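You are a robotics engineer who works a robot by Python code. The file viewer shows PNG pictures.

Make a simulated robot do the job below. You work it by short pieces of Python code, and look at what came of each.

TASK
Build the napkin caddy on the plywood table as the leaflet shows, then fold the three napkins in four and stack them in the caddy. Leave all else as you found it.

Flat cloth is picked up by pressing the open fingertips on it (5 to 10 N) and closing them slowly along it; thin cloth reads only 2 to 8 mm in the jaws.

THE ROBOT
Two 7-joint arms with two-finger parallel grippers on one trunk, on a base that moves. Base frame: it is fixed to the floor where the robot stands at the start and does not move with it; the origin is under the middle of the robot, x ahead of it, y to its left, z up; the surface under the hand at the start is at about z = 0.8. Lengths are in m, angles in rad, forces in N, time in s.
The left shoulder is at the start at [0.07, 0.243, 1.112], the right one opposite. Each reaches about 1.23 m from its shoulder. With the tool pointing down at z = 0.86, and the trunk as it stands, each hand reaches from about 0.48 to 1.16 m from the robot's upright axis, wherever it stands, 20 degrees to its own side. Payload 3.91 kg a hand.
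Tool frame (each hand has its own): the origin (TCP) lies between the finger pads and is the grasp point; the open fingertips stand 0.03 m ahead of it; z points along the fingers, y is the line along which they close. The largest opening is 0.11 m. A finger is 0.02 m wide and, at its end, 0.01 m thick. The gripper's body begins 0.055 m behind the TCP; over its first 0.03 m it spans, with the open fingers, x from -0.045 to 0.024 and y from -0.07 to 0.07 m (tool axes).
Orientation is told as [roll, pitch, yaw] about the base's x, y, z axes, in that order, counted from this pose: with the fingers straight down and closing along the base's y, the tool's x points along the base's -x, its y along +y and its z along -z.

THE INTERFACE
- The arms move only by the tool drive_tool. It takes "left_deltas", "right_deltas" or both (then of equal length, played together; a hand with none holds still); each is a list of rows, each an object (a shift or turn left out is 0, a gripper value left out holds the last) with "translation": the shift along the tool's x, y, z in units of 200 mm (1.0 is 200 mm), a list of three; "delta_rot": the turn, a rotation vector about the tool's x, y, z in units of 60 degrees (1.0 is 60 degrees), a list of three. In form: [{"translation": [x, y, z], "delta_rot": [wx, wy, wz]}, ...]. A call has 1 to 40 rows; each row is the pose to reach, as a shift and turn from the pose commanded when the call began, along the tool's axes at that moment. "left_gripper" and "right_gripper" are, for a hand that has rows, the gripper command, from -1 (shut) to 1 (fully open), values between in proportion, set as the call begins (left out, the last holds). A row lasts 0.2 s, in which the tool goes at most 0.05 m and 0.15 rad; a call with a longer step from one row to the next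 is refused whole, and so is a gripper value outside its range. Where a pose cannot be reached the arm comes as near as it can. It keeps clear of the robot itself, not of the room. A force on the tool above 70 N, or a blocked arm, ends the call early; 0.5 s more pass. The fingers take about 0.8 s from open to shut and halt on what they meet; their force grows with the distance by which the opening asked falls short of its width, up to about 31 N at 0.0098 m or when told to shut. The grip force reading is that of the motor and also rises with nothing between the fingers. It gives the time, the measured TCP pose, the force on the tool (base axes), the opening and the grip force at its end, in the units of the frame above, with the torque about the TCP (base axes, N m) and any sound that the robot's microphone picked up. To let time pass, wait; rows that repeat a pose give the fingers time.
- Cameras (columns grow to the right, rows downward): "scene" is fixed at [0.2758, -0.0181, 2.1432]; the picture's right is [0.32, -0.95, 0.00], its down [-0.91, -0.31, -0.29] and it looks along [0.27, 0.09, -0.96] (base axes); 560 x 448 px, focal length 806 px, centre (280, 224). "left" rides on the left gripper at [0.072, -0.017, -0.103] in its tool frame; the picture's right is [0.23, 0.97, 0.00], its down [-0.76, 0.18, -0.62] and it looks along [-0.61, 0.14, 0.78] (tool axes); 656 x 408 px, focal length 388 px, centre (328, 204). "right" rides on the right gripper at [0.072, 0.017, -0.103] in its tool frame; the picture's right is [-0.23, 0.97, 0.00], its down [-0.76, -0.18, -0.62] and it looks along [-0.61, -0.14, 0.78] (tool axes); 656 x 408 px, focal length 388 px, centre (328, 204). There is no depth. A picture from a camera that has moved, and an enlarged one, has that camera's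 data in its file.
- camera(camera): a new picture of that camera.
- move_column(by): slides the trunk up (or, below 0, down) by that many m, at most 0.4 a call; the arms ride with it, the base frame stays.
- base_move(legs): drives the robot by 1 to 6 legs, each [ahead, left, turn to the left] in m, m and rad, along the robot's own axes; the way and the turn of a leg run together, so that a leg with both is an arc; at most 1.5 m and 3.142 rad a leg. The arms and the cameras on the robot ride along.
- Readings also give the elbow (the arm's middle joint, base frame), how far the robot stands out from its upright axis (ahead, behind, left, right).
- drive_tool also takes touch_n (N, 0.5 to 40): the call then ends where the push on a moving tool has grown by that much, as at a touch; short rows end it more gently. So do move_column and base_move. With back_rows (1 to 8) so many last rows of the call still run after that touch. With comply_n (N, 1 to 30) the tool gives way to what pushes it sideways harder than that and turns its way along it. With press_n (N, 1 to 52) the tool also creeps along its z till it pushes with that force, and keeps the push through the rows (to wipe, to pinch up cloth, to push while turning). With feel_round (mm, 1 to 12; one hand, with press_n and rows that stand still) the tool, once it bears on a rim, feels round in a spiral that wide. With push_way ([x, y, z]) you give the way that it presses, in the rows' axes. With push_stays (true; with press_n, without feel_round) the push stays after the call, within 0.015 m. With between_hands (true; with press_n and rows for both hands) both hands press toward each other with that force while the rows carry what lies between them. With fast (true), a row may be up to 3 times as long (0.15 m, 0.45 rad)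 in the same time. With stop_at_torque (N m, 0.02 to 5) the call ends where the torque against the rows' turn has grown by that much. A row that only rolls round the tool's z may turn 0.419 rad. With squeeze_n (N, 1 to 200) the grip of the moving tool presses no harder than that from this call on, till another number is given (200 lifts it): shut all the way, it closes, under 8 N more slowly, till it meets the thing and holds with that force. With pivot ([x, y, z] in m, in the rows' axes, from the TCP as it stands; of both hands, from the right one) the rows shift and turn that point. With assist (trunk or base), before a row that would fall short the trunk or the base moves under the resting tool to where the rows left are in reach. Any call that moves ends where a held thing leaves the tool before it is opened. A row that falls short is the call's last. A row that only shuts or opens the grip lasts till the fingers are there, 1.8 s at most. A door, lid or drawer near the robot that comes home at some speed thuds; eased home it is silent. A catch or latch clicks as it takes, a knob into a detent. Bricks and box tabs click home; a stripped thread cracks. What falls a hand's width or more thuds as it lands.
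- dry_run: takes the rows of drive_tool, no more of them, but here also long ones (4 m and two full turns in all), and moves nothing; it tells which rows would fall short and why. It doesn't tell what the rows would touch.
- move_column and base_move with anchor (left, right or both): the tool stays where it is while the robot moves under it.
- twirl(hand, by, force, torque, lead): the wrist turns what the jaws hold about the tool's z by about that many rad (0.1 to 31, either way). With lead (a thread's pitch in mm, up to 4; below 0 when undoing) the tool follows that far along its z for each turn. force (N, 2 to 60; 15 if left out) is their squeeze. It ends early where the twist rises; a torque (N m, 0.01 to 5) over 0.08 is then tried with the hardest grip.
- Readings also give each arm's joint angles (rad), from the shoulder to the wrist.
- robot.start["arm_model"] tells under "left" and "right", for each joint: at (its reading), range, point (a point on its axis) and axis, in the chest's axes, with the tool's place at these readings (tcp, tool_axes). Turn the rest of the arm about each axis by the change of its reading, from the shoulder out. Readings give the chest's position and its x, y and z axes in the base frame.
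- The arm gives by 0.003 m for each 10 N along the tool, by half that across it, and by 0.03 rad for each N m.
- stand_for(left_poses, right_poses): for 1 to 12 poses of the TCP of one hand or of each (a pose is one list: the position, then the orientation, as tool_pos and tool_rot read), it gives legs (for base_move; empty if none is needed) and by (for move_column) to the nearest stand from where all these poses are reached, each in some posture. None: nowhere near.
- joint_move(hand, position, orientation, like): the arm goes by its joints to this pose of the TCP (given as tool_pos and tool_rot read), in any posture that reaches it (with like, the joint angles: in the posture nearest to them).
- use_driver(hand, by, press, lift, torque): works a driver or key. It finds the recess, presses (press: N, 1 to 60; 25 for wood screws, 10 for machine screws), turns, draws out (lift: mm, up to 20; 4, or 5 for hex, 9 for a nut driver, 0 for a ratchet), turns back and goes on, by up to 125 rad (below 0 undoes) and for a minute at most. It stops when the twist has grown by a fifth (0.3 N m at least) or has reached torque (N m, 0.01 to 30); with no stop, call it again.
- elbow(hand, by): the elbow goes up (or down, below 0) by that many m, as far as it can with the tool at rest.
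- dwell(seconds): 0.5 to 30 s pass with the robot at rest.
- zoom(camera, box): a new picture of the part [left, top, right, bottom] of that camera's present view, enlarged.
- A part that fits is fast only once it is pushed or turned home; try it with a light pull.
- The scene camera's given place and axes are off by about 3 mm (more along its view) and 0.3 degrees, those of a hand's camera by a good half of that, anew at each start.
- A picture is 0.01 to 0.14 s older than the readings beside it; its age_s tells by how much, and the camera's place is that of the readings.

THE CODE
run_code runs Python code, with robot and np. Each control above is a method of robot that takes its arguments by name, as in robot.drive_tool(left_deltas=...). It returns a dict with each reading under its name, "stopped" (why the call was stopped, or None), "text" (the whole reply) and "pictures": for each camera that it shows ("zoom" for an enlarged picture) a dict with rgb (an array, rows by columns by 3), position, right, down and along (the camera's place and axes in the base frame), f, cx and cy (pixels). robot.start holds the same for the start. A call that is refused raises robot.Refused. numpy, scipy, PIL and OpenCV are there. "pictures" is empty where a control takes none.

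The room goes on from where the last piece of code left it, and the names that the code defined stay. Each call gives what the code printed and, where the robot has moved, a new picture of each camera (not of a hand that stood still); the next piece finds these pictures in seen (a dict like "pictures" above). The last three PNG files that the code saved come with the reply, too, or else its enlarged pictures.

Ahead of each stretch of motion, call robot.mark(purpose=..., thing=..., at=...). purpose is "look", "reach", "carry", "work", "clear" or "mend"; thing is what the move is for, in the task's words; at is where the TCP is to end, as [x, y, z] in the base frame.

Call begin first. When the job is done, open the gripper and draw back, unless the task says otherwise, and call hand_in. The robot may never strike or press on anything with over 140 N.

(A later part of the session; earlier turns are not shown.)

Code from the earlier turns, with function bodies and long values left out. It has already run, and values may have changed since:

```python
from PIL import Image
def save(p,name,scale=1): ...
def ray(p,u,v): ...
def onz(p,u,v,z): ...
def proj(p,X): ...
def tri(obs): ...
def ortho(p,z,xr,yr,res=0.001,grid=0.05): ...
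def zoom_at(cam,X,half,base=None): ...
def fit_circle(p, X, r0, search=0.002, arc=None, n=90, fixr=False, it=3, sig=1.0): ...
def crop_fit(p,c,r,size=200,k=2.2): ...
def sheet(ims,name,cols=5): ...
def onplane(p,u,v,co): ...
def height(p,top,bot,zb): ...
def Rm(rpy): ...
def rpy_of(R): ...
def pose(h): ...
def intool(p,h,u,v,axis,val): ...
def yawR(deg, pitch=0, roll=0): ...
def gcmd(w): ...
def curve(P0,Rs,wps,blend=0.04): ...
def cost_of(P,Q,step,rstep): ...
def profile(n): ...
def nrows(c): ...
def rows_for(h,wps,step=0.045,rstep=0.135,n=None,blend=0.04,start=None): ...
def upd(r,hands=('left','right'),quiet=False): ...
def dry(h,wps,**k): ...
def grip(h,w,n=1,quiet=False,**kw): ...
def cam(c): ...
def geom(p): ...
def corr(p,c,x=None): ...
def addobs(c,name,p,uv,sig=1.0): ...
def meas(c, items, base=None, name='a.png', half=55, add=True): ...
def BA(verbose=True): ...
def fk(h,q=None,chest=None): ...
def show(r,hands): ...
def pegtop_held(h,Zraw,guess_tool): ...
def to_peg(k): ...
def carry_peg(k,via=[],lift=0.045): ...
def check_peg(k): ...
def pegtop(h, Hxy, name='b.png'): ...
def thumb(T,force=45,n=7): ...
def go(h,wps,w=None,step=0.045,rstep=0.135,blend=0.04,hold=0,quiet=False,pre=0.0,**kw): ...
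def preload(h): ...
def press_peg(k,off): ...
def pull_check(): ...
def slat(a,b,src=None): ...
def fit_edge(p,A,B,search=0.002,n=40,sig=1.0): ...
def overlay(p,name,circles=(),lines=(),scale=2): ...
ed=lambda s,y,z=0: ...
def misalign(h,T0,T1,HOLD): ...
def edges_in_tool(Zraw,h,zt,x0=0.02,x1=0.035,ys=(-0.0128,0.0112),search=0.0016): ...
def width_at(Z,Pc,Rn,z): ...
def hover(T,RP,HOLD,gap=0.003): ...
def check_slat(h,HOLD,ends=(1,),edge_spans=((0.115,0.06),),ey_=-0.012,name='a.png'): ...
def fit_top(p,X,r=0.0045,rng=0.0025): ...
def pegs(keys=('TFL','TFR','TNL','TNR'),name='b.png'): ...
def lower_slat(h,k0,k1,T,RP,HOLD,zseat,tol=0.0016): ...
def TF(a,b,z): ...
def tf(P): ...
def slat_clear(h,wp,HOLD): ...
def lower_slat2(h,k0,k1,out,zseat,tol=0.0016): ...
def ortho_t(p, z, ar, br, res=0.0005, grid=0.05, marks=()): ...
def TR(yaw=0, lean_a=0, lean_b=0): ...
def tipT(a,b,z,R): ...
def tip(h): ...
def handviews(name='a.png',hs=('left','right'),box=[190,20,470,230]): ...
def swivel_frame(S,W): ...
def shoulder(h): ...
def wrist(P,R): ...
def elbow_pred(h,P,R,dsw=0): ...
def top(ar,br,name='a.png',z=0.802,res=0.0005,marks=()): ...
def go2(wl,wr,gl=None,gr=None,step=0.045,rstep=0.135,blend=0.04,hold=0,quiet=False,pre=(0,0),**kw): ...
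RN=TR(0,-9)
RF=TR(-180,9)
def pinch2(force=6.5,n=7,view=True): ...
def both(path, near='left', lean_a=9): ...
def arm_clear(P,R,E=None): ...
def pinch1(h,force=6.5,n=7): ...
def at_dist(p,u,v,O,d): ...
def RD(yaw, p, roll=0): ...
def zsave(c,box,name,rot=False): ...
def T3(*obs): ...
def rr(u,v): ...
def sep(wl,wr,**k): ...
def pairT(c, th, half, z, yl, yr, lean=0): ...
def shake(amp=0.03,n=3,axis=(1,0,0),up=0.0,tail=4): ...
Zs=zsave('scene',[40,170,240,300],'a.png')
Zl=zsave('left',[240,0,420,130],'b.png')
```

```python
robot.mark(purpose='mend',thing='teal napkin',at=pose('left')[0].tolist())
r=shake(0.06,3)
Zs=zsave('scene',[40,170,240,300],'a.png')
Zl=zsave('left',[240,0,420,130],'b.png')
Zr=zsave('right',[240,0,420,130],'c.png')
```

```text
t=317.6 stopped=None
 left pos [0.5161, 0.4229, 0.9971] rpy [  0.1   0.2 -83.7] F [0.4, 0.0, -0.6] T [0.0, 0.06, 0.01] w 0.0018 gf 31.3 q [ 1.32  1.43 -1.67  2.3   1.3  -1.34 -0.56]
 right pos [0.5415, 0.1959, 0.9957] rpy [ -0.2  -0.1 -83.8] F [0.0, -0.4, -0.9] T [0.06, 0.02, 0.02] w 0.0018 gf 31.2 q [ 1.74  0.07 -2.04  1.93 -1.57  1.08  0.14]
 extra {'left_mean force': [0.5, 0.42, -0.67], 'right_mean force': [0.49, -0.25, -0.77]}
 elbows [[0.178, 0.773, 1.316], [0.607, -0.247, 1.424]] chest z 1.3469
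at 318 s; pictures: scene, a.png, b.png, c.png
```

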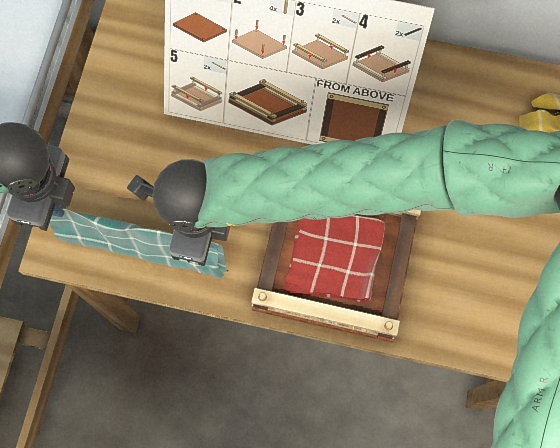

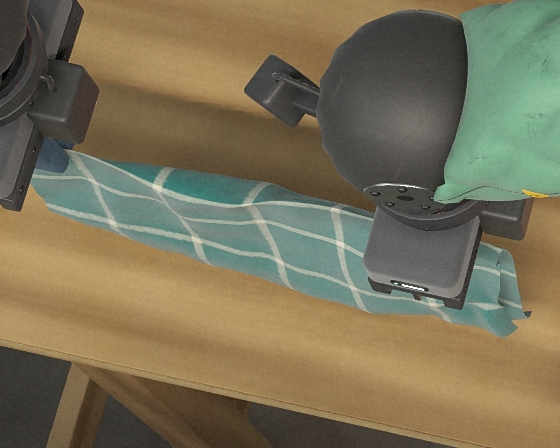

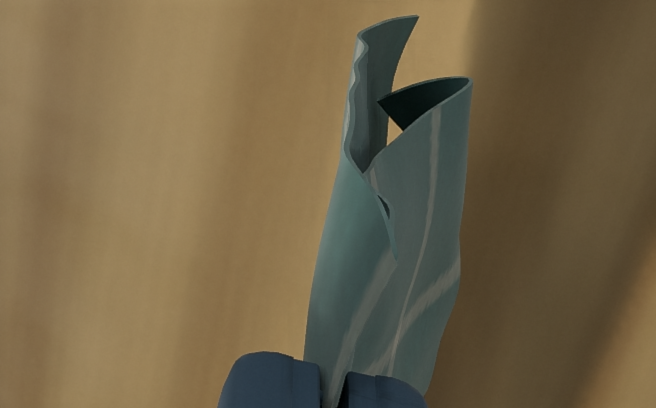

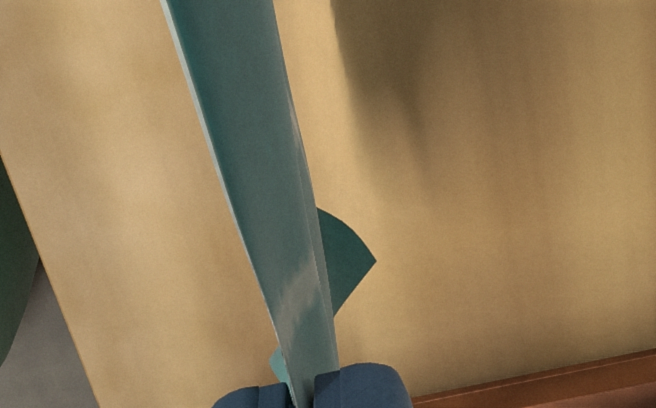

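```python
path=[(0.72,0.962,0),(0.745,0.945,0),(0.725,0.932,0),(0.685,0.92,-4),(0.627,0.868,-15),(0.582,0.828,-25),(0.565,0.815,-30)]
wl=[tipT(a,0.365,z,TR(-90,l)) for a,z,l in path];wr=[tipT(a,0.135,z,TR(-90,l)) for a,z,l in path]
go2(wl,wr,dry=True,step=0.025,blend=0.015)
print(elbow_pred('left',*wl[-1]),elbow_pred('right',*wr[-1]))
```

```text
every row is in reach
[0.1075 0.7631 1.2004] [ 0.6096 -0.1855  1.308 ]
at 321 s; pictures: scene
```

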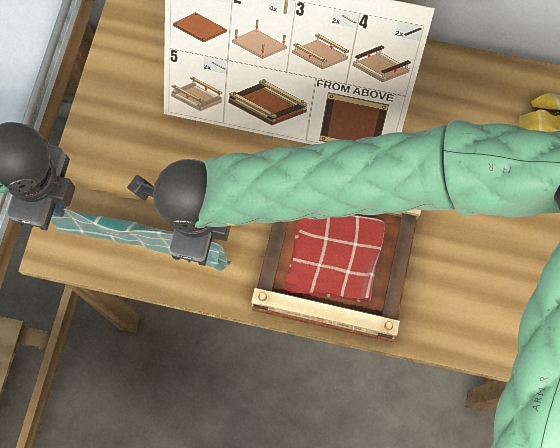

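```python
Zs=zsave('scene',[40,170,240,300],'a.png')
Zl=zsave('left',[240,0,420,130],'b.png')
```

```text
at 321 s; pictures: a.png, b.png
```

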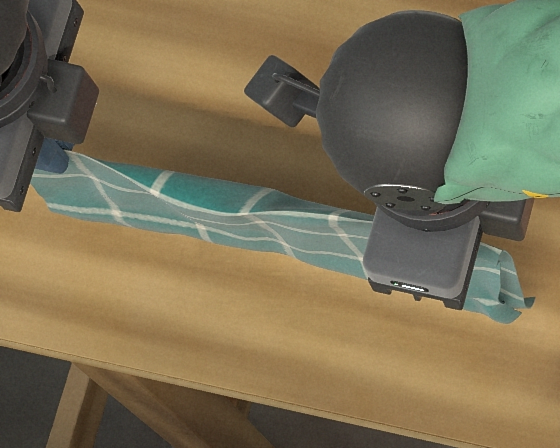

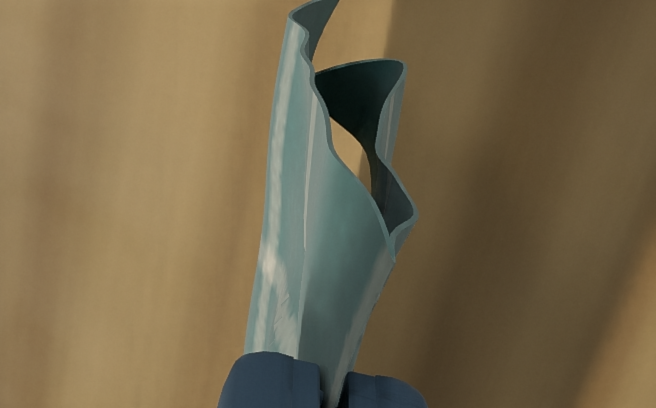

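```python
path=[(0.72,0.962,0),(0.75,0.945,0),(0.73,0.932,0),(0.69,0.92,-3),(0.632,0.868,-12),(0.587,0.828,-20),(0.570,0.815,-25)]
wl=[tipT(a,0.365,z,TR(-90,l)) for a,z,l in path];wr=[tipT(a,0.135,z,TR(-90,l)) for a,z,l in path]
robot.mark(purpose='work',thing='teal napkin',at=wl[-1][0].tolist())
r=go2(wl,wr,step=0.025,blend=0.015)
im=top((0.48,0.80),(0.05,0.46),'a.png')
```

```text
t=325.5 stopped=None
 left pos [0.5142, 0.4243, 0.8414] rpy [ 25.   -0.1 -83.8] F [-0.2, 0.5, -0.7] T [-0.05, -0.04, -0.03] w 0.0018 gf 31.3 q [ 1.04  1.39 -1.8   2.26  0.46 -0.96 -0.16]
 right pos [0.5399, 0.1953, 0.8422] rpy [ 24.9  -0.2 -83.6] F [0.7, -0.3, -1.5] T [0.01, 0.06, 0.0] w 0.0018 gf 31.3 q [ 1.59 -0.08 -2.28  1.92 -2.28  1.12  0.64]
 elbows [[0.182, 0.767, 1.272], [0.608, -0.174, 1.336]] chest z 1.347
at 326 s; pictures: scene, right, left, a.png
```

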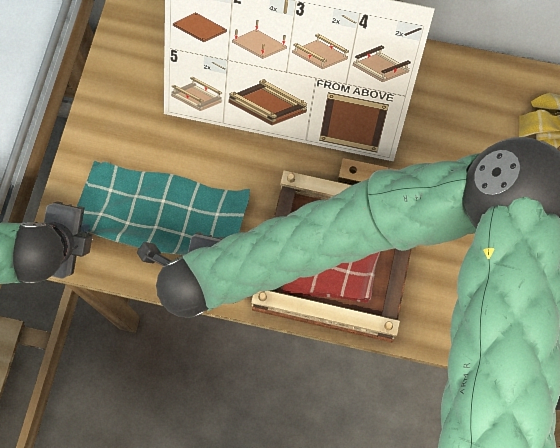

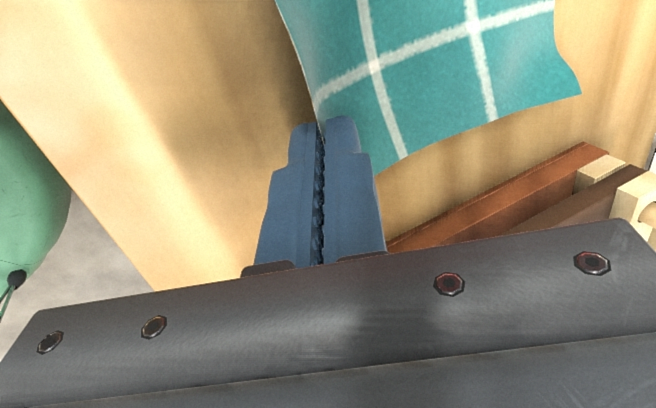

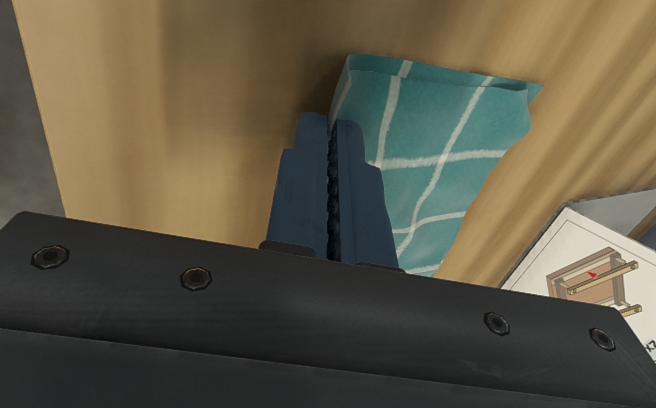

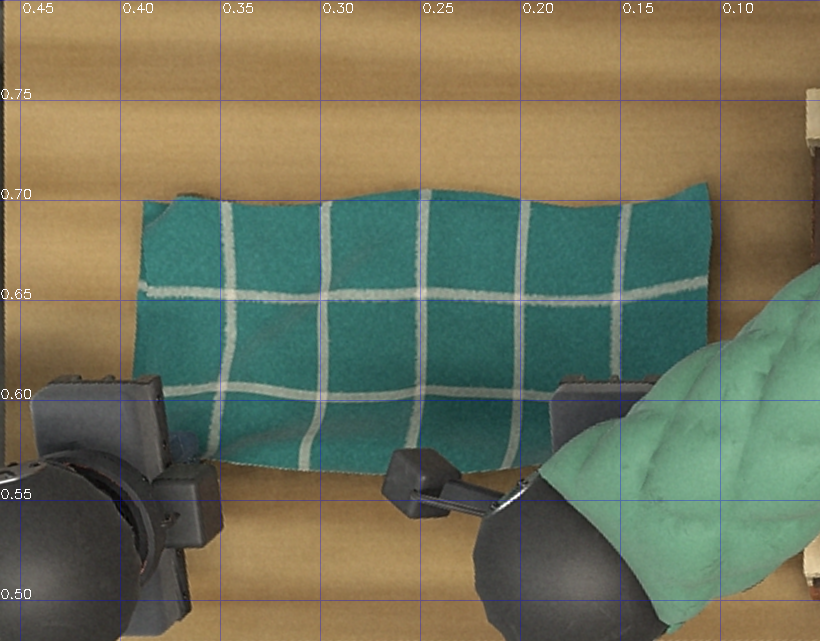

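```python
robot.mark(purpose='clear',thing='teal napkin',at=TF(0.53,0.33,0.92).tolist())
upd(robot.drive_tool(left_deltas=[{}]*2,right_deltas=[{}]*2,left_gripper=gcmd(0.024),right_gripper=gcmd(0.024)),quiet=True)
wl=[tipT(0.549,0.365,0.86,TR(-90,-25)),tipT(0.55,0.335,0.90,TR(-45,-16)),tipT(0.565,0.29,0.89,RN)]
wr=[tipT(0.549,0.135,0.86,TR(-90,-25)),tipT(0.63,0.13,0.92,TR(-135,-8)),tipT(0.69,0.19,0.89,RF)]
go2(wl,wr,dry=True,blend=0.02)
r=go2(wl,wr,blend=0.02)
im=top((0.48,0.80),(0.05,0.46),'a.png')
```

```text
every row is in reach
t=329.9 stopped=None
 left pos [0.5252, 0.3491, 0.9195] rpy [ 0.3 -8.9  6.2] F [0.2, 0.1, 0.1] T [-0.02, 0.06, -0.03] w 0.0238 gf 0.0 q [ 1.09  1.28 -1.6   2.32  0.96 -1.26  1.25]
 right pos [0.671, 0.264, 0.9191] rpy [   0.2   -9.1 -173.9] F [0.0, -0.3, -0.5] T [0.06, 0.02, 0.0] w 0.0238 gf 0.1 q [ 1.46 -0.01 -1.88  1.43 -1.49  1.28  1.32]
 elbows [[0.238, 0.75, 1.258], [0.606, -0.204, 1.276]] chest z 1.3466
at 330 s; pictures: scene, right, left, a.png
```

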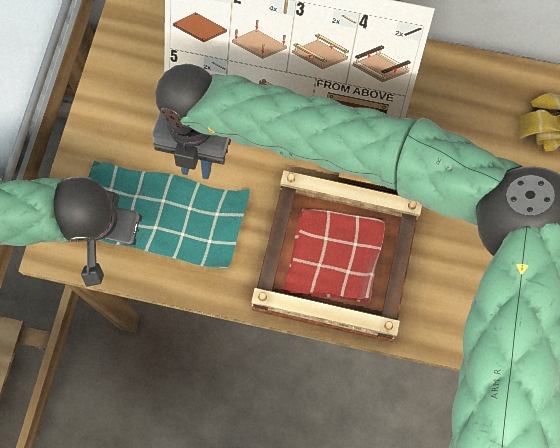

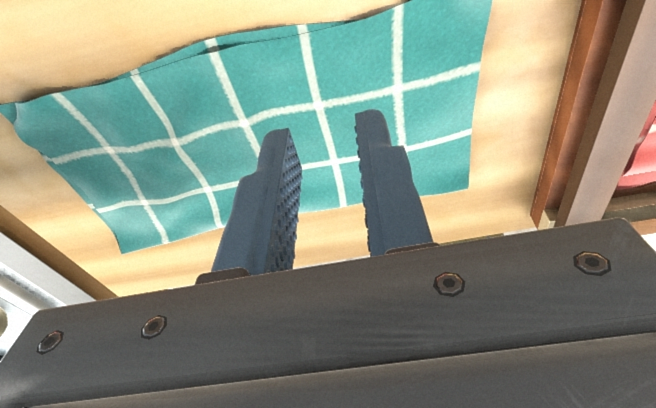

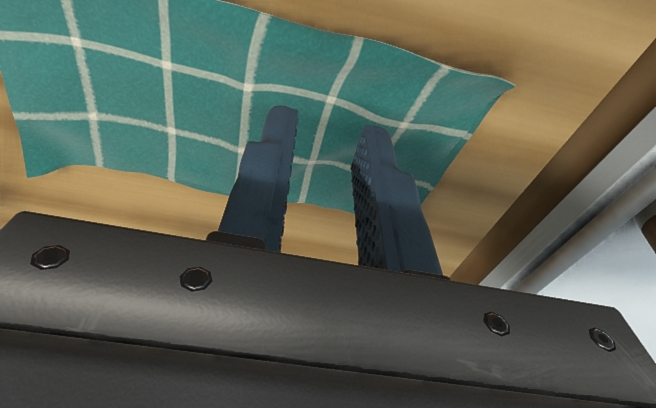

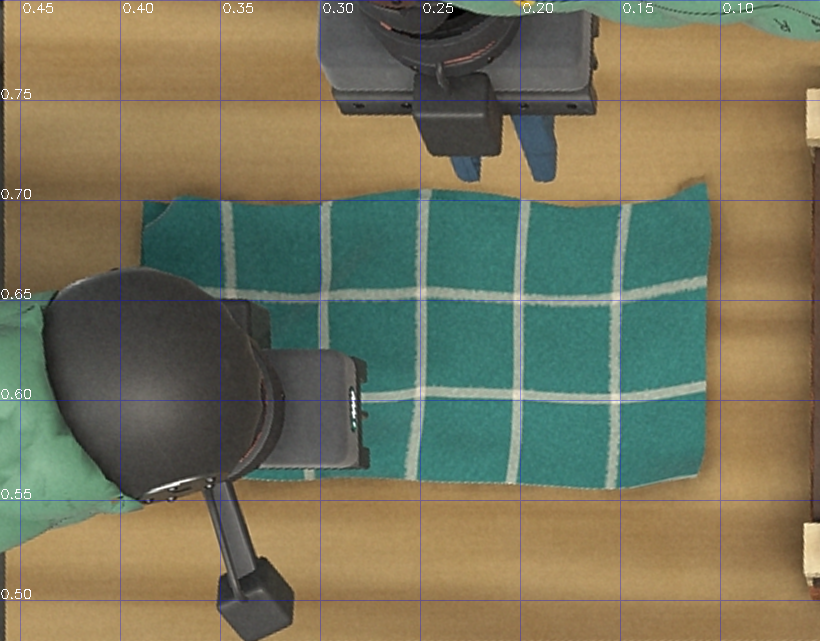

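```python
Zr=zsave('right',[120,0,360,150],'a.png',True)
Image.fromarray(ortho_t(Zr,0.802,(0.66,0.72),(0.19,0.31),0.00012,grid=0.01)).save('b.png')
top((0.66,0.72),(0.19,0.31),'c.png',res=0.00012);
```

```text
at 330 s; pictures: a.png, b.png, c.png
```

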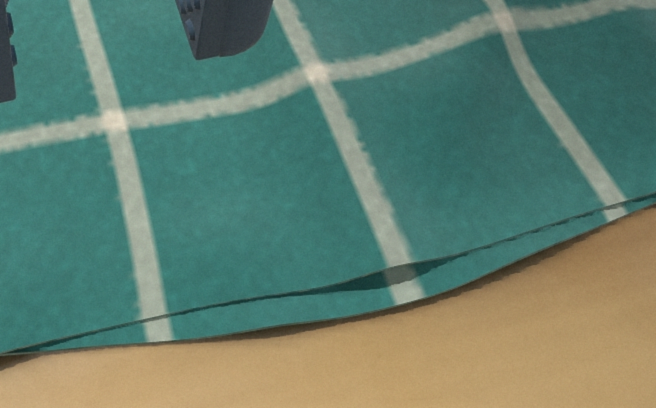

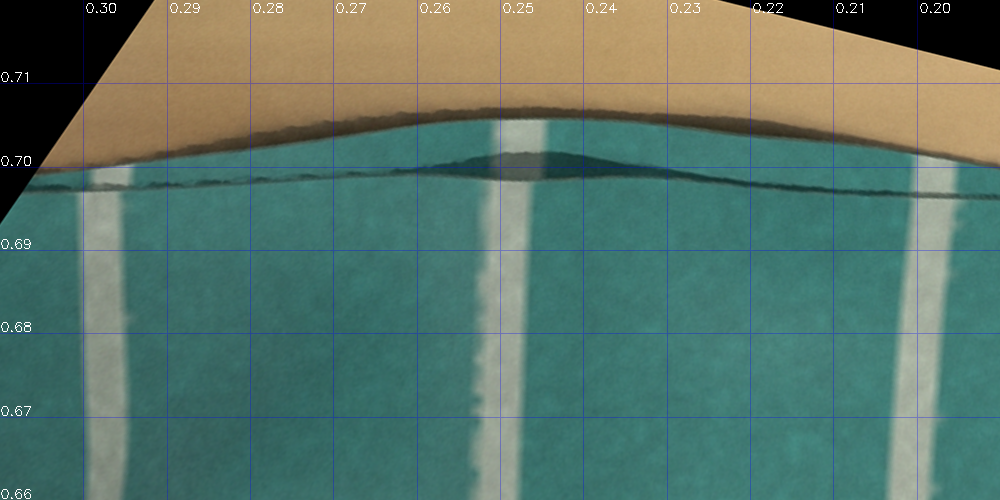

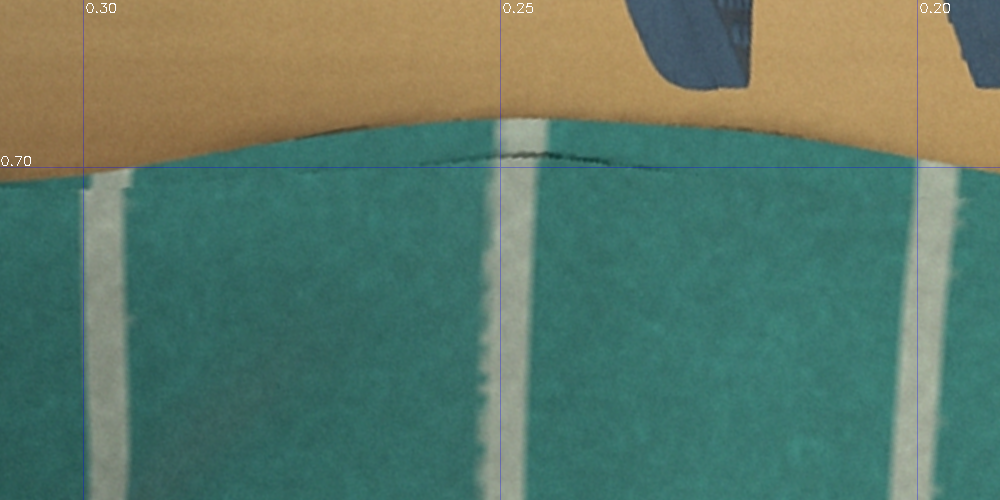

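```python
RF=TR(-180,13)
wl=[tipT(0.576,0.2525,0.84,RN),tipT(0.576,0.2525,0.816,RN)]
wr=[tipT(0.6938,0.248,0.84,RF),tipT(0.6938,0.248,0.810,RF)]
robot.mark(purpose='reach',thing='teal napkin',at=wr[-1][0].tolist())
r=go2(wl,wr,gl=0.038,gr=0.038,step=0.025,blend=0.02)
print(tip('left'),tip('right'))
Zr=zsave('right',[210,40,450,190],'a.png',True)
im=ortho_t(Zr,0.802,(0.67,0.72),(0.20,0.30),0.0001,grid=0.01);Image.fromarray(im).save('b.png')
P,R=pose('right');print([np.round(tf(P+R@[0.01,y,0.03]),4) for y in (-0.019,0.019)],tf(Zr['position']))
```

```text
t=331.4 stopped=None
 left pos [0.5403, 0.3132, 0.845] rpy [-0.2 -9.3  6.3] F [-0.1, 0.3, -0.4] T [-0.04, -0.02, -0.01] w 0.0378 gf 0.2 q [ 1.    1.15 -1.62  2.21  0.84 -1.22  1.32]
 right pos [0.669, 0.3236, 0.8387] rpy [  -0.1  -13.2 -173.9] F [0.0, -0.6, -0.5] T [0.1, 0.02, -0.02] w 0.0378 gf 0.1 q [ 1.33 -0.14 -1.9   1.18 -1.46  1.28  1.21]
 elbows [[0.281, 0.722, 1.209], [0.582, -0.129, 1.211]] chest z 1.3466
[0.5761 0.2522 0.8154] [0.6935 0.2487 0.8095]
[array([0.7033, 0.2677, 0.8072]), array([0.7032, 0.2297, 0.8072])] [0.7943 0.2314 0.9227]
at 331 s; pictures: scene, right, left, a.png, b.png
```

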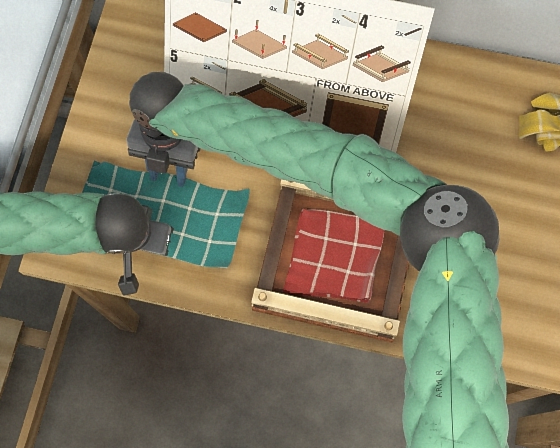

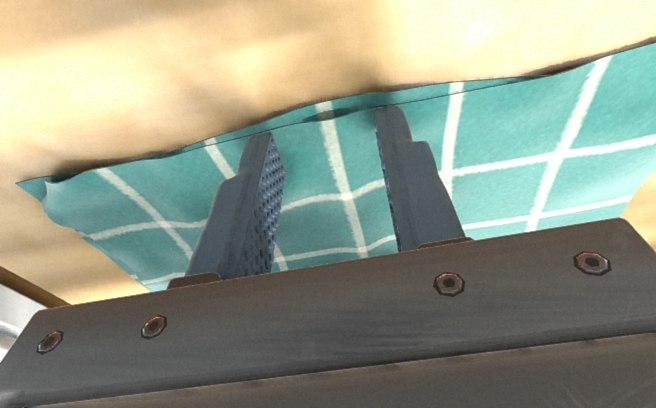

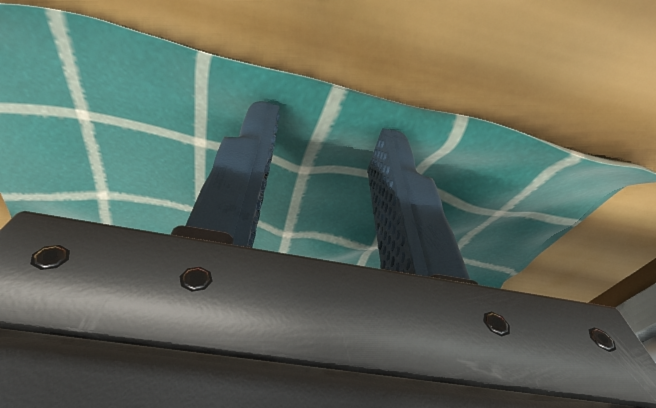

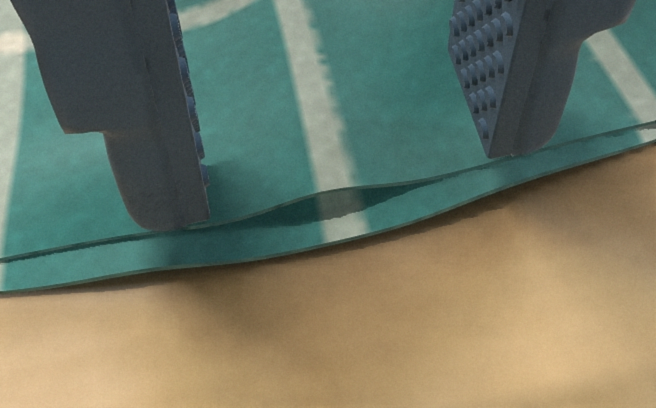

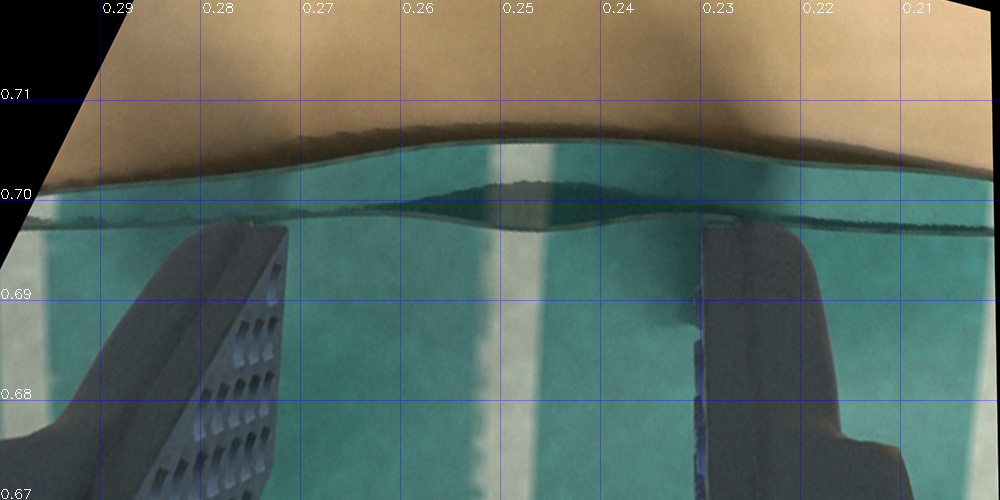

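```python
wl=[tipT(0.576,0.2525,0.808,RN)];wr=[tipT(0.6957,0.2482,0.8065,RF)]
robot.mark(purpose='work',thing='teal napkin',at=wr[-1][0].tolist())
go2(wl,wr,step=0.012,quiet=True)
r=upd(robot.drive_tool(left_deltas=[{}]*5,right_deltas=[{}]*5,press_n=7),quiet=True)
print('pressed',tip('left'),tip('right'),r['left_ft_force'],r['right_ft_force'])
Zr=zsave('right',[210,40,450,190],'a.png',True)
```

```text
pressed [0.5769 0.2522 0.803 ] [0.6949 0.2477 0.8033] [-1.6, 0.2, 9.2] [2.0, -0.6, 7.9]
at 333 s; pictures: scene, right, left, a.png
```

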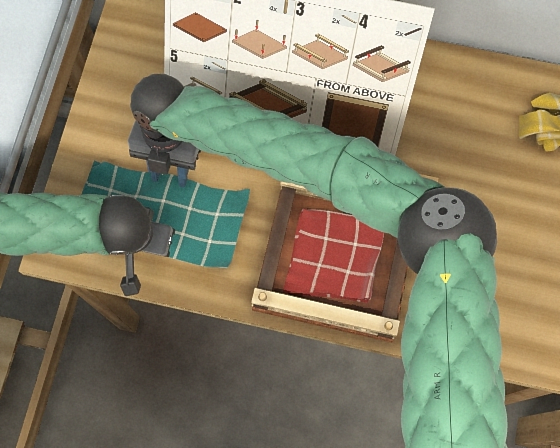

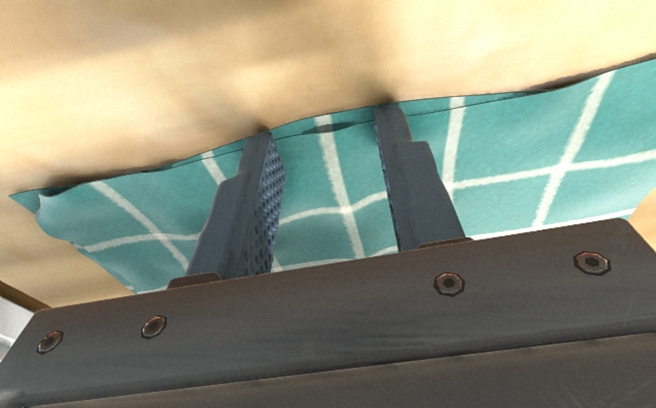

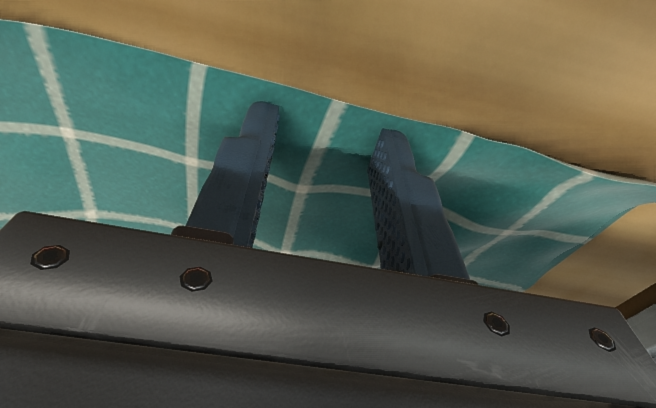

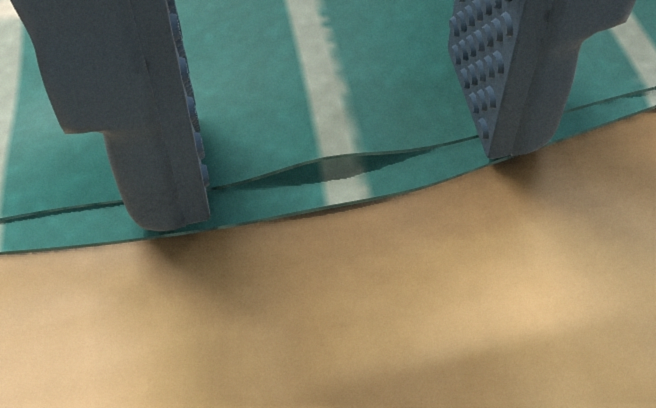

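```python
r=upd(robot.drive_tool(left_deltas=[{}]*4,right_deltas=[{}]*4,left_gripper=-1,right_gripper=-1,press_n=7,squeeze_n=25))
Zr=zsave('right',[210,40,450,190],'a.png',True)
Zl=zsave('left',[210,40,450,190],'b.png')
im=top((0.48,0.80),(0.05,0.46),'c.png')
```

```text
t=335.6 stopped=None
 left pos [0.5421, 0.3135, 0.8326] rpy [ 0.  -8.8  6. ] F [-0.5, -0.8, 6.6] T [-0.01, 0.09, -0.01] w 0.0018 gf 30.7 q [ 1.    1.14 -1.65  2.19  0.84 -1.2   1.31]
 right pos [0.6704, 0.3231, 0.8326] rpy [   0.2  -12.7 -173.8] F [-0.1, -2.2, 6.9] T [0.03, 0.02, -0.03] w 0.0028 gf 30.8 q [ 1.33 -0.15 -1.91  1.17 -1.47  1.28  1.2 ]
 extra {'left_mean force': [-0.33, -0.68, 6.41], 'right_mean force': [-0.1, -1.86, 7.17]}
 elbows [[0.286, 0.719, 1.206], [0.58, -0.126, 1.208]] chest z 1.3473
at 336 s; pictures: scene, right, left, a.png, b.png, c.png
```

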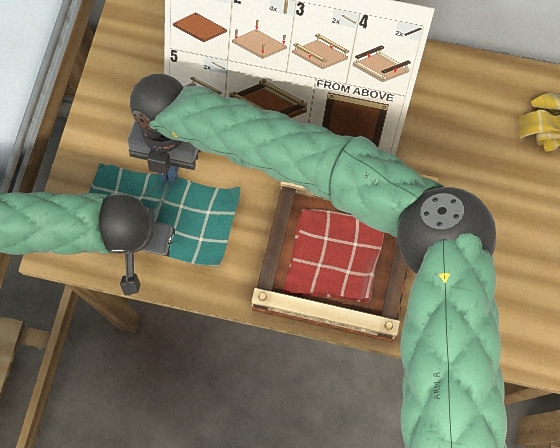

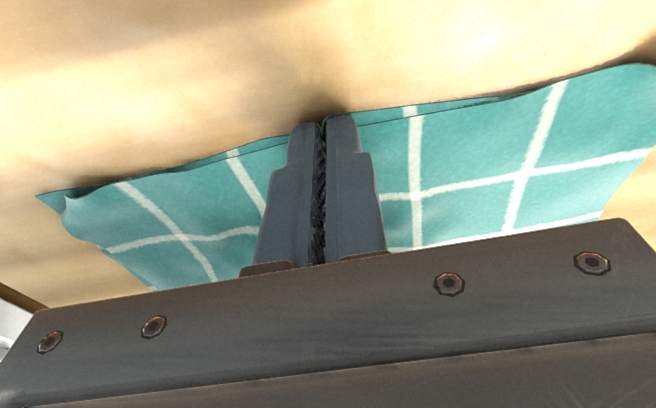

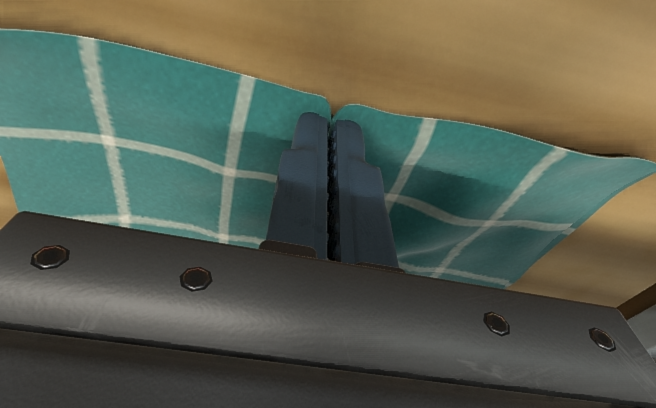

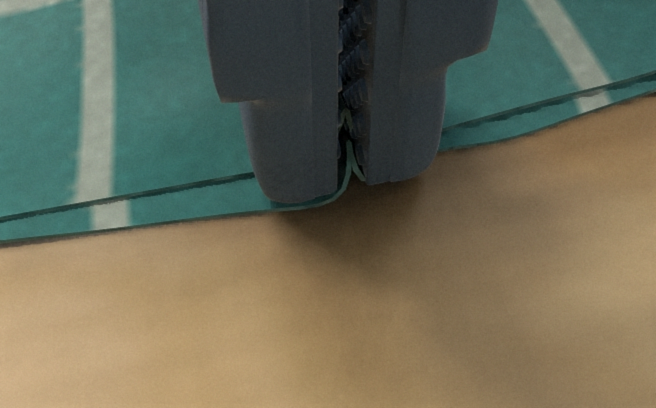

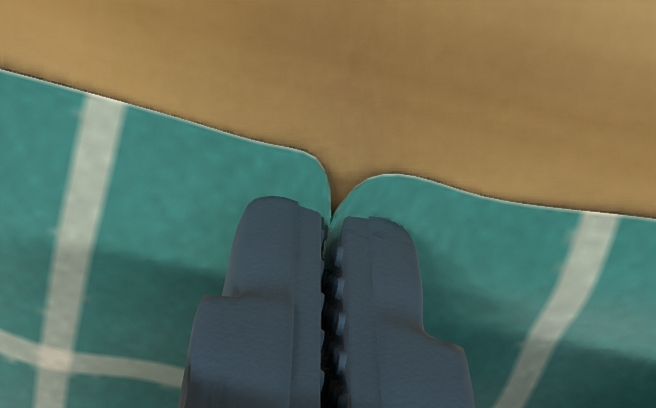

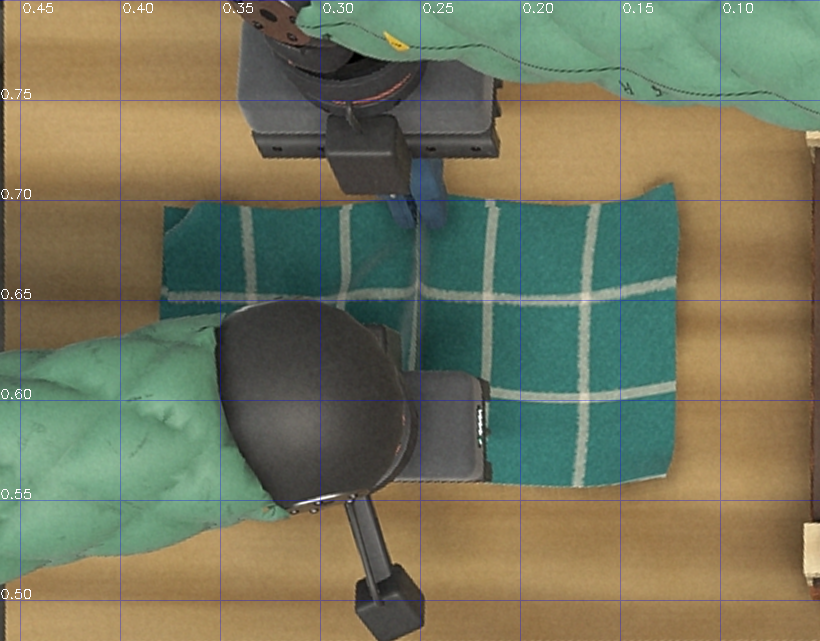

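```python
mid=(tip('left')+tip('right'))/2;DL=tip('left')-mid;DL[2]=0;print(mid,DL)
wl,wr=both([(mid[0],mid[1],0.83,0),(0.632,0.245,0.92,0),(0.628,0.20,0.955,0)])
robot.mark(purpose='carry',thing='teal napkin',at=TF(0.568,-0.121,0.865).tolist())
r=go2(wl,wr,step=0.025,pre=(preload('left'),preload('right')))
Zr=zsave('right',[180,0,480,187],'a.png')
Zl=zsave('left',[180,0,480,187],'b.png')
```

```text
[0.6364 0.2501 0.8031] [-0.0587  0.0023  0.    ]
t=338.5 stopped=None
 left pos [0.5389, 0.261, 0.9838] rpy [ 0.1 -9.2  6.4] F [0.7, 0.3, -0.6] T [-0.01, 0.07, -0.02] w 0.0016 gf 31.0 q [ 1.15  1.12 -1.52  2.37  1.03 -1.44  1.4 ]
 right pos [0.6678, 0.2717, 0.9838] rpy [  -0.2  -13.4 -173.7] F [-0.3, -0.5, -0.7] T [0.09, 0.03, -0.03] w 0.0026 gf 31.0 q [ 1.5  -0.   -1.81  1.44 -1.39  1.38  1.3 ]
 elbows [[0.315, 0.714, 1.24], [0.609, -0.206, 1.3001]] chest z 1.3474
at 339 s; pictures: scene, right, left, a.png, b.png
```

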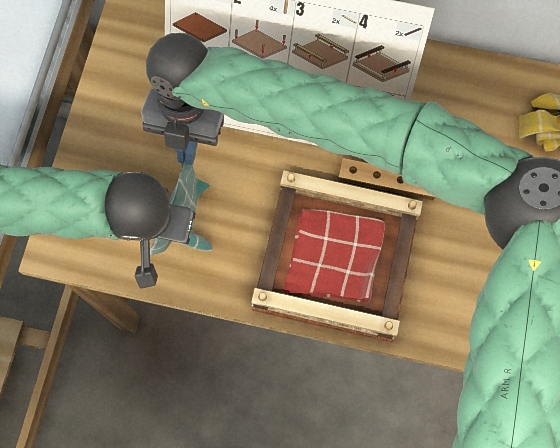

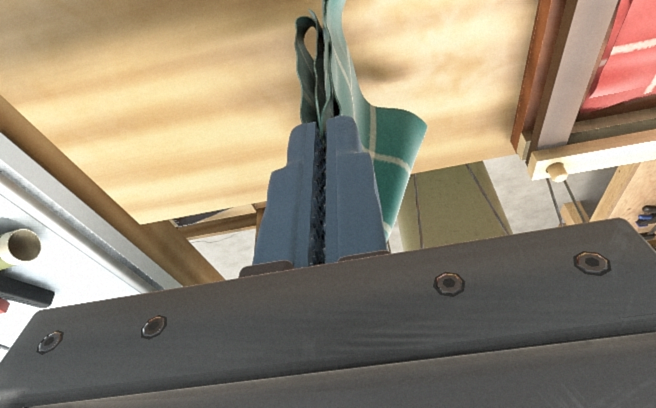

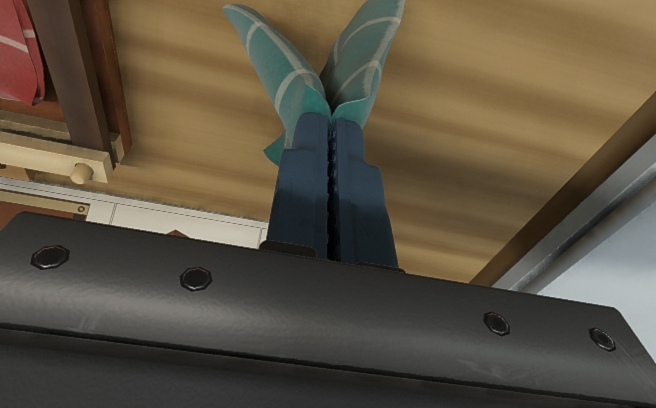

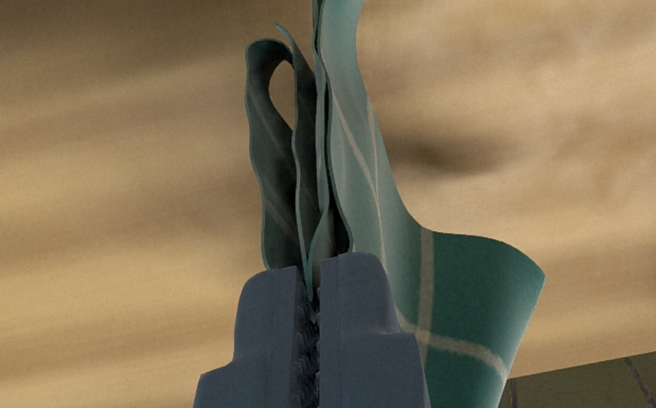

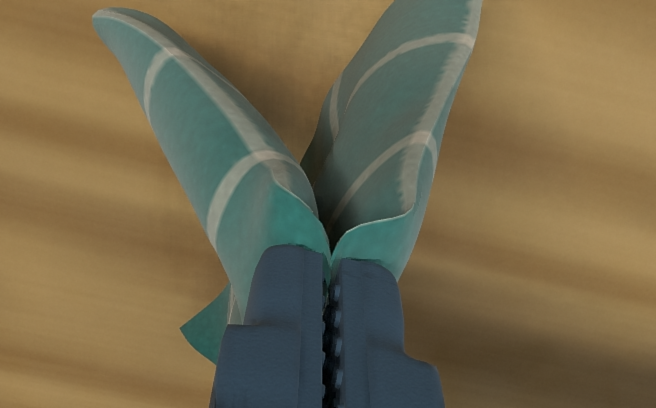

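```python
Zs=zsave('scene',[130,160,250,270],'a.png')
C1=T3((Zl,95,15),(Zr,545,275))
print(proj(Zs,C1))
print(tip('left'),tip('right'))
C2=T3((Zl,222,225),(Zr,505,372))
```

```text
[0.578  0.1365 0.8411] [array([2.8, 0.5]), array([ 2.1, -0.1])]
[376.7248 367.6217]
[0.569  0.2007 0.9542] [0.6865 0.1972 0.9546]
[0.5961 0.1696 0.8979] [array([-38.4,  -5.4]), array([-31.4,   5.6])]
at 340 s; pictures: a.png
```

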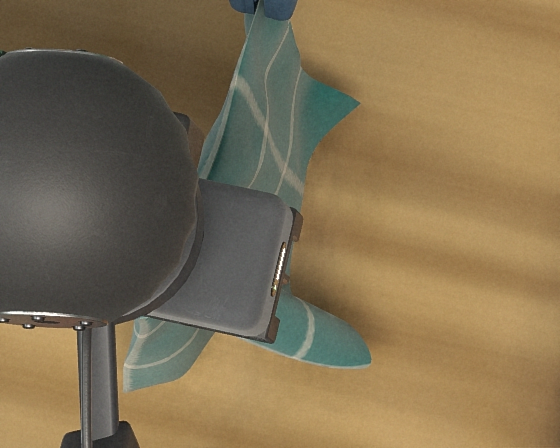

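```python
DL[1]=0.001
A_=0.627
path=[(A_,0.15,0.942,0),(A_,0.10,0.935,0),(A_,0.025,0.938,-4),(A_,-0.04,0.895,-14),(A_,-0.09,0.854,-24),(A_,-0.121,0.839,-30)]
wl,wr=both(path)
go2(wl,wr,dry=True,step=0.025,blend=0.02);print(elbow_pred('right',*wr[-1]),arm_clear(*wr[-1]),elbow_pred('left',*wl[-1]))
```

```text
every row is in reach
[ 0.5008 -0.5399  1.2273] 0.112 [0.5789 0.31   1.1717]
at 340 s; pictures: scene
```

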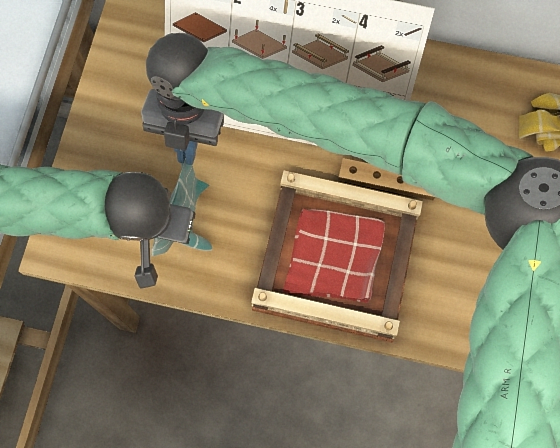

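```python
robot.mark(purpose='carry',thing='teal napkin',at=wl[-1][0].tolist())
r=go2(wl,wr,step=0.022,blend=0.02)
im=top((0.48,0.78),(-0.22,0.10),'a.png',z=0.828,res=0.0004)
```

```text
t=344.8 stopped=None
 left pos [0.5749, -0.072, 0.8646] rpy [30.4 -7.8  1.8] F [0.6, 0.5, -0.5] T [-0.01, -0.04, -0.03] w 0.0018 gf 31.0 q [ 1.34  0.17 -1.95  1.81  1.21 -1.78  1.82]
 right pos [0.7046, -0.0608, 0.864] rpy [ -30.6  -11.1 -166.9] F [-1.4, 0.4, 0.0] T [-0.05, -0.05, 0.01] w 0.0026 gf 30.6 q [ 1.25  0.66 -1.72  1.67 -1.32  1.02  0.66]
 elbows [[0.592, 0.299, 1.211], [0.494, -0.545, 1.199]] chest z 1.3464
at 345 s; pictures: scene, right, left, a.png
```

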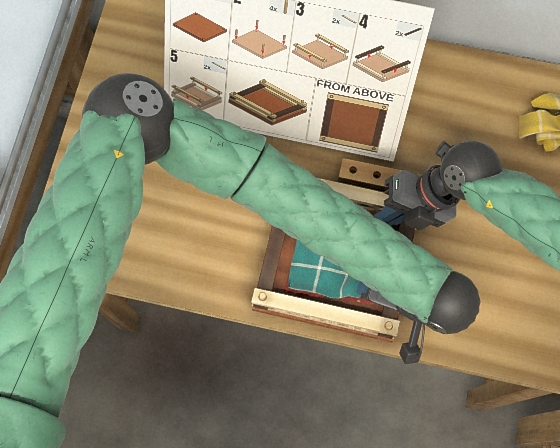

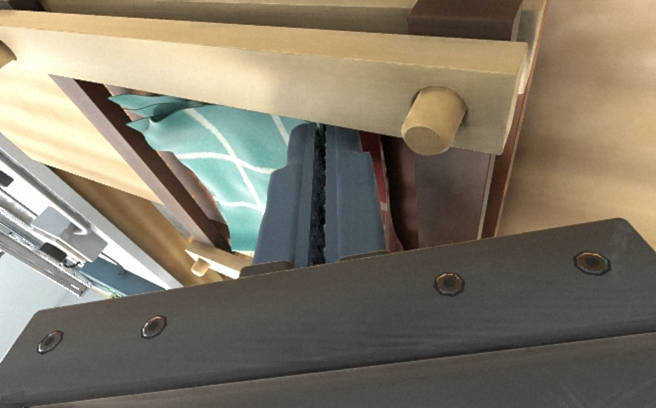

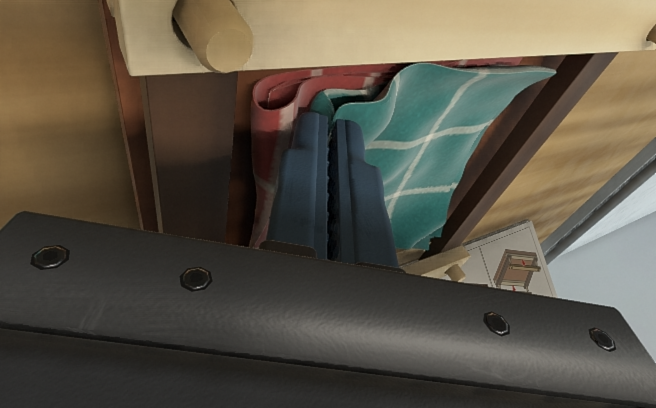

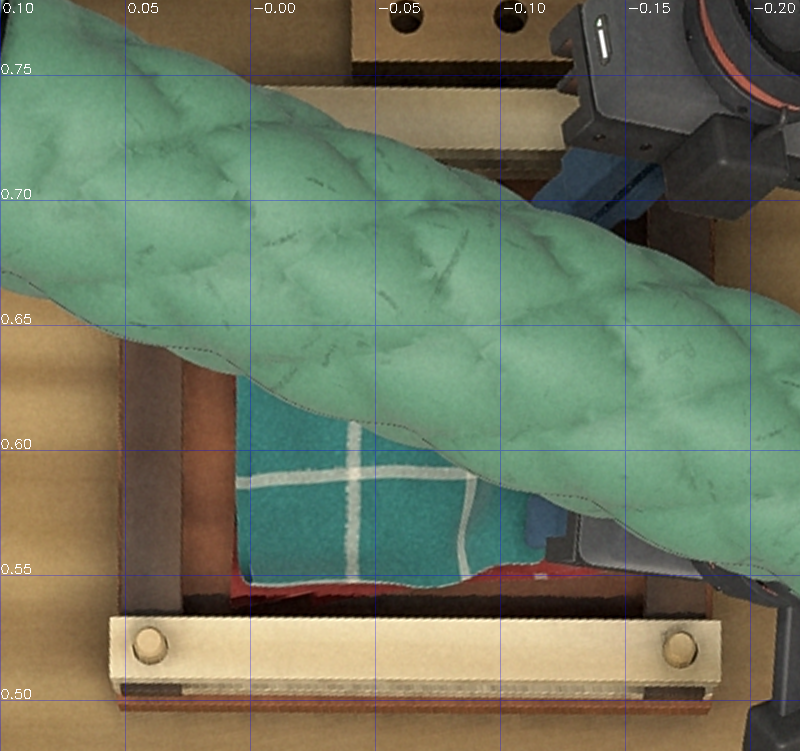

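```python
Zl=zsave('left',[240,30,580,242],'a.png')
Zl2=zsave('left',[280,45,440,145],'b.png')
Zr=zsave('right',[90,70,330,220],'c.png')
```

```text
at 345 s; pictures: a.png, b.png, c.png
```

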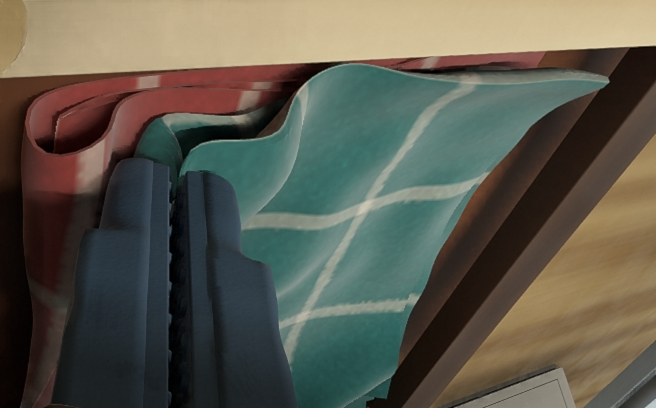

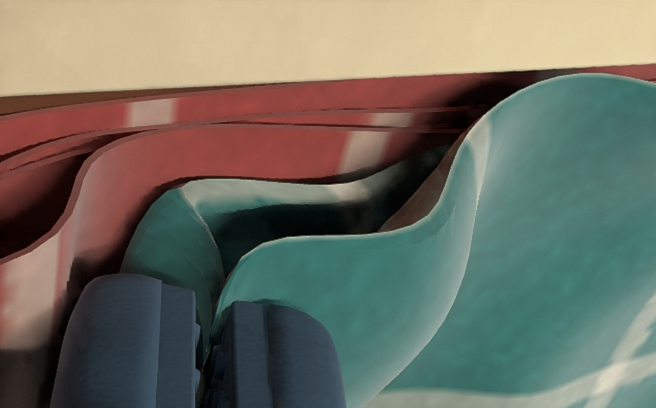

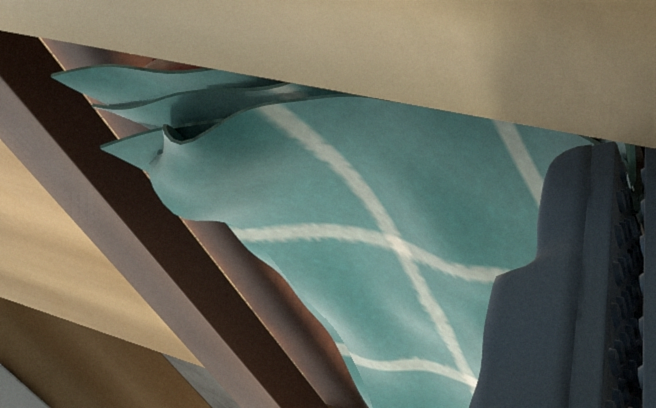

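```python
top((0.86,1.08),(-0.44,-0.26),'a.png',res=0.00025,z=0.805);
```

```text
at 345 s; pictures: a.png
```

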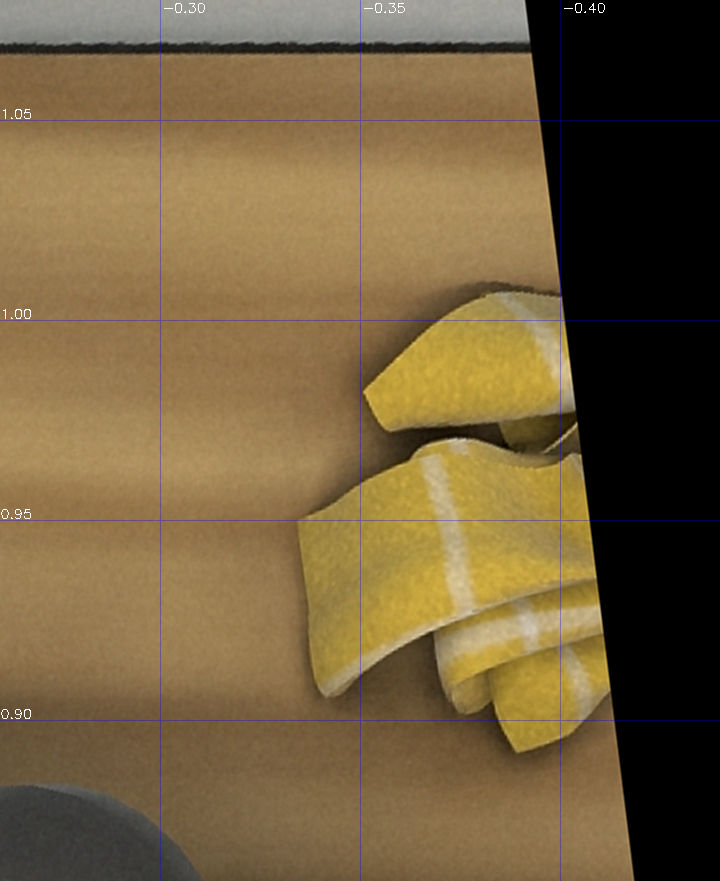

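```python
robot.mark(purpose='clear',thing='teal napkin',at=TF(0.69,-0.15,0.92).tolist())
upd(robot.drive_tool(left_deltas=[{}]*2,right_deltas=[{}]*2,left_gripper=gcmd(0.018),right_gripper=gcmd(0.018)),quiet=True)
wl,wr=both([(A_,-0.152,0.89,-30)])
r=go2(wl,wr,step=0.025,quiet=True)
wl=[tipT(0.568,-0.15,0.96,TR(0,-12,-15)),tipT(0.58,0.12,1.06,RD(-25,60))]
wr=[tipT(0.72,-0.22,0.96,TR(-165,8,-15)),tipT(0.95,-0.31,0.97,TR(-90))]
go2(wl,wr,dry=True)
robot.mark(purpose='reach',thing='yellow napkin',at=wr[-1][0].tolist())
r=go2(wl,wr,gr=0.036,gl=0.06)
im=top((0.48,0.78),(-0.22,0.10),'a.png',z=0.828,res=0.0004)
Pr=corr(cam('right'),'right');save(Pr,'b.png',1.8)
```

```text
every row is in reach
t=350.6 stopped=None
 left pos [0.5493, 0.1882, 1.0845] rpy [ -0.4 -30.1 -18.6] F [0.3, 0.2, -0.2] T [-0.04, 0.03, -0.03] w 0.0604 gf 0.0 q [ 1.69  1.06 -1.98  2.52  0.83 -1.16  1.31]
 right pos [0.9772, -0.2036, 1.0001] rpy [ -0.2   0.  -83.9] F [0.4, -0.2, -0.8] T [0.02, 0.08, 0.0] w 0.0356 gf 0.0 q [ 1.49  0.51 -1.74  1.17 -1.56  1.35 -1.02]
 elbows [[0.363, 0.698, 1.371], [0.558, -0.474, 1.307]] chest z 1.3506
at 351 s; pictures: scene, right, left, a.png, b.png
```

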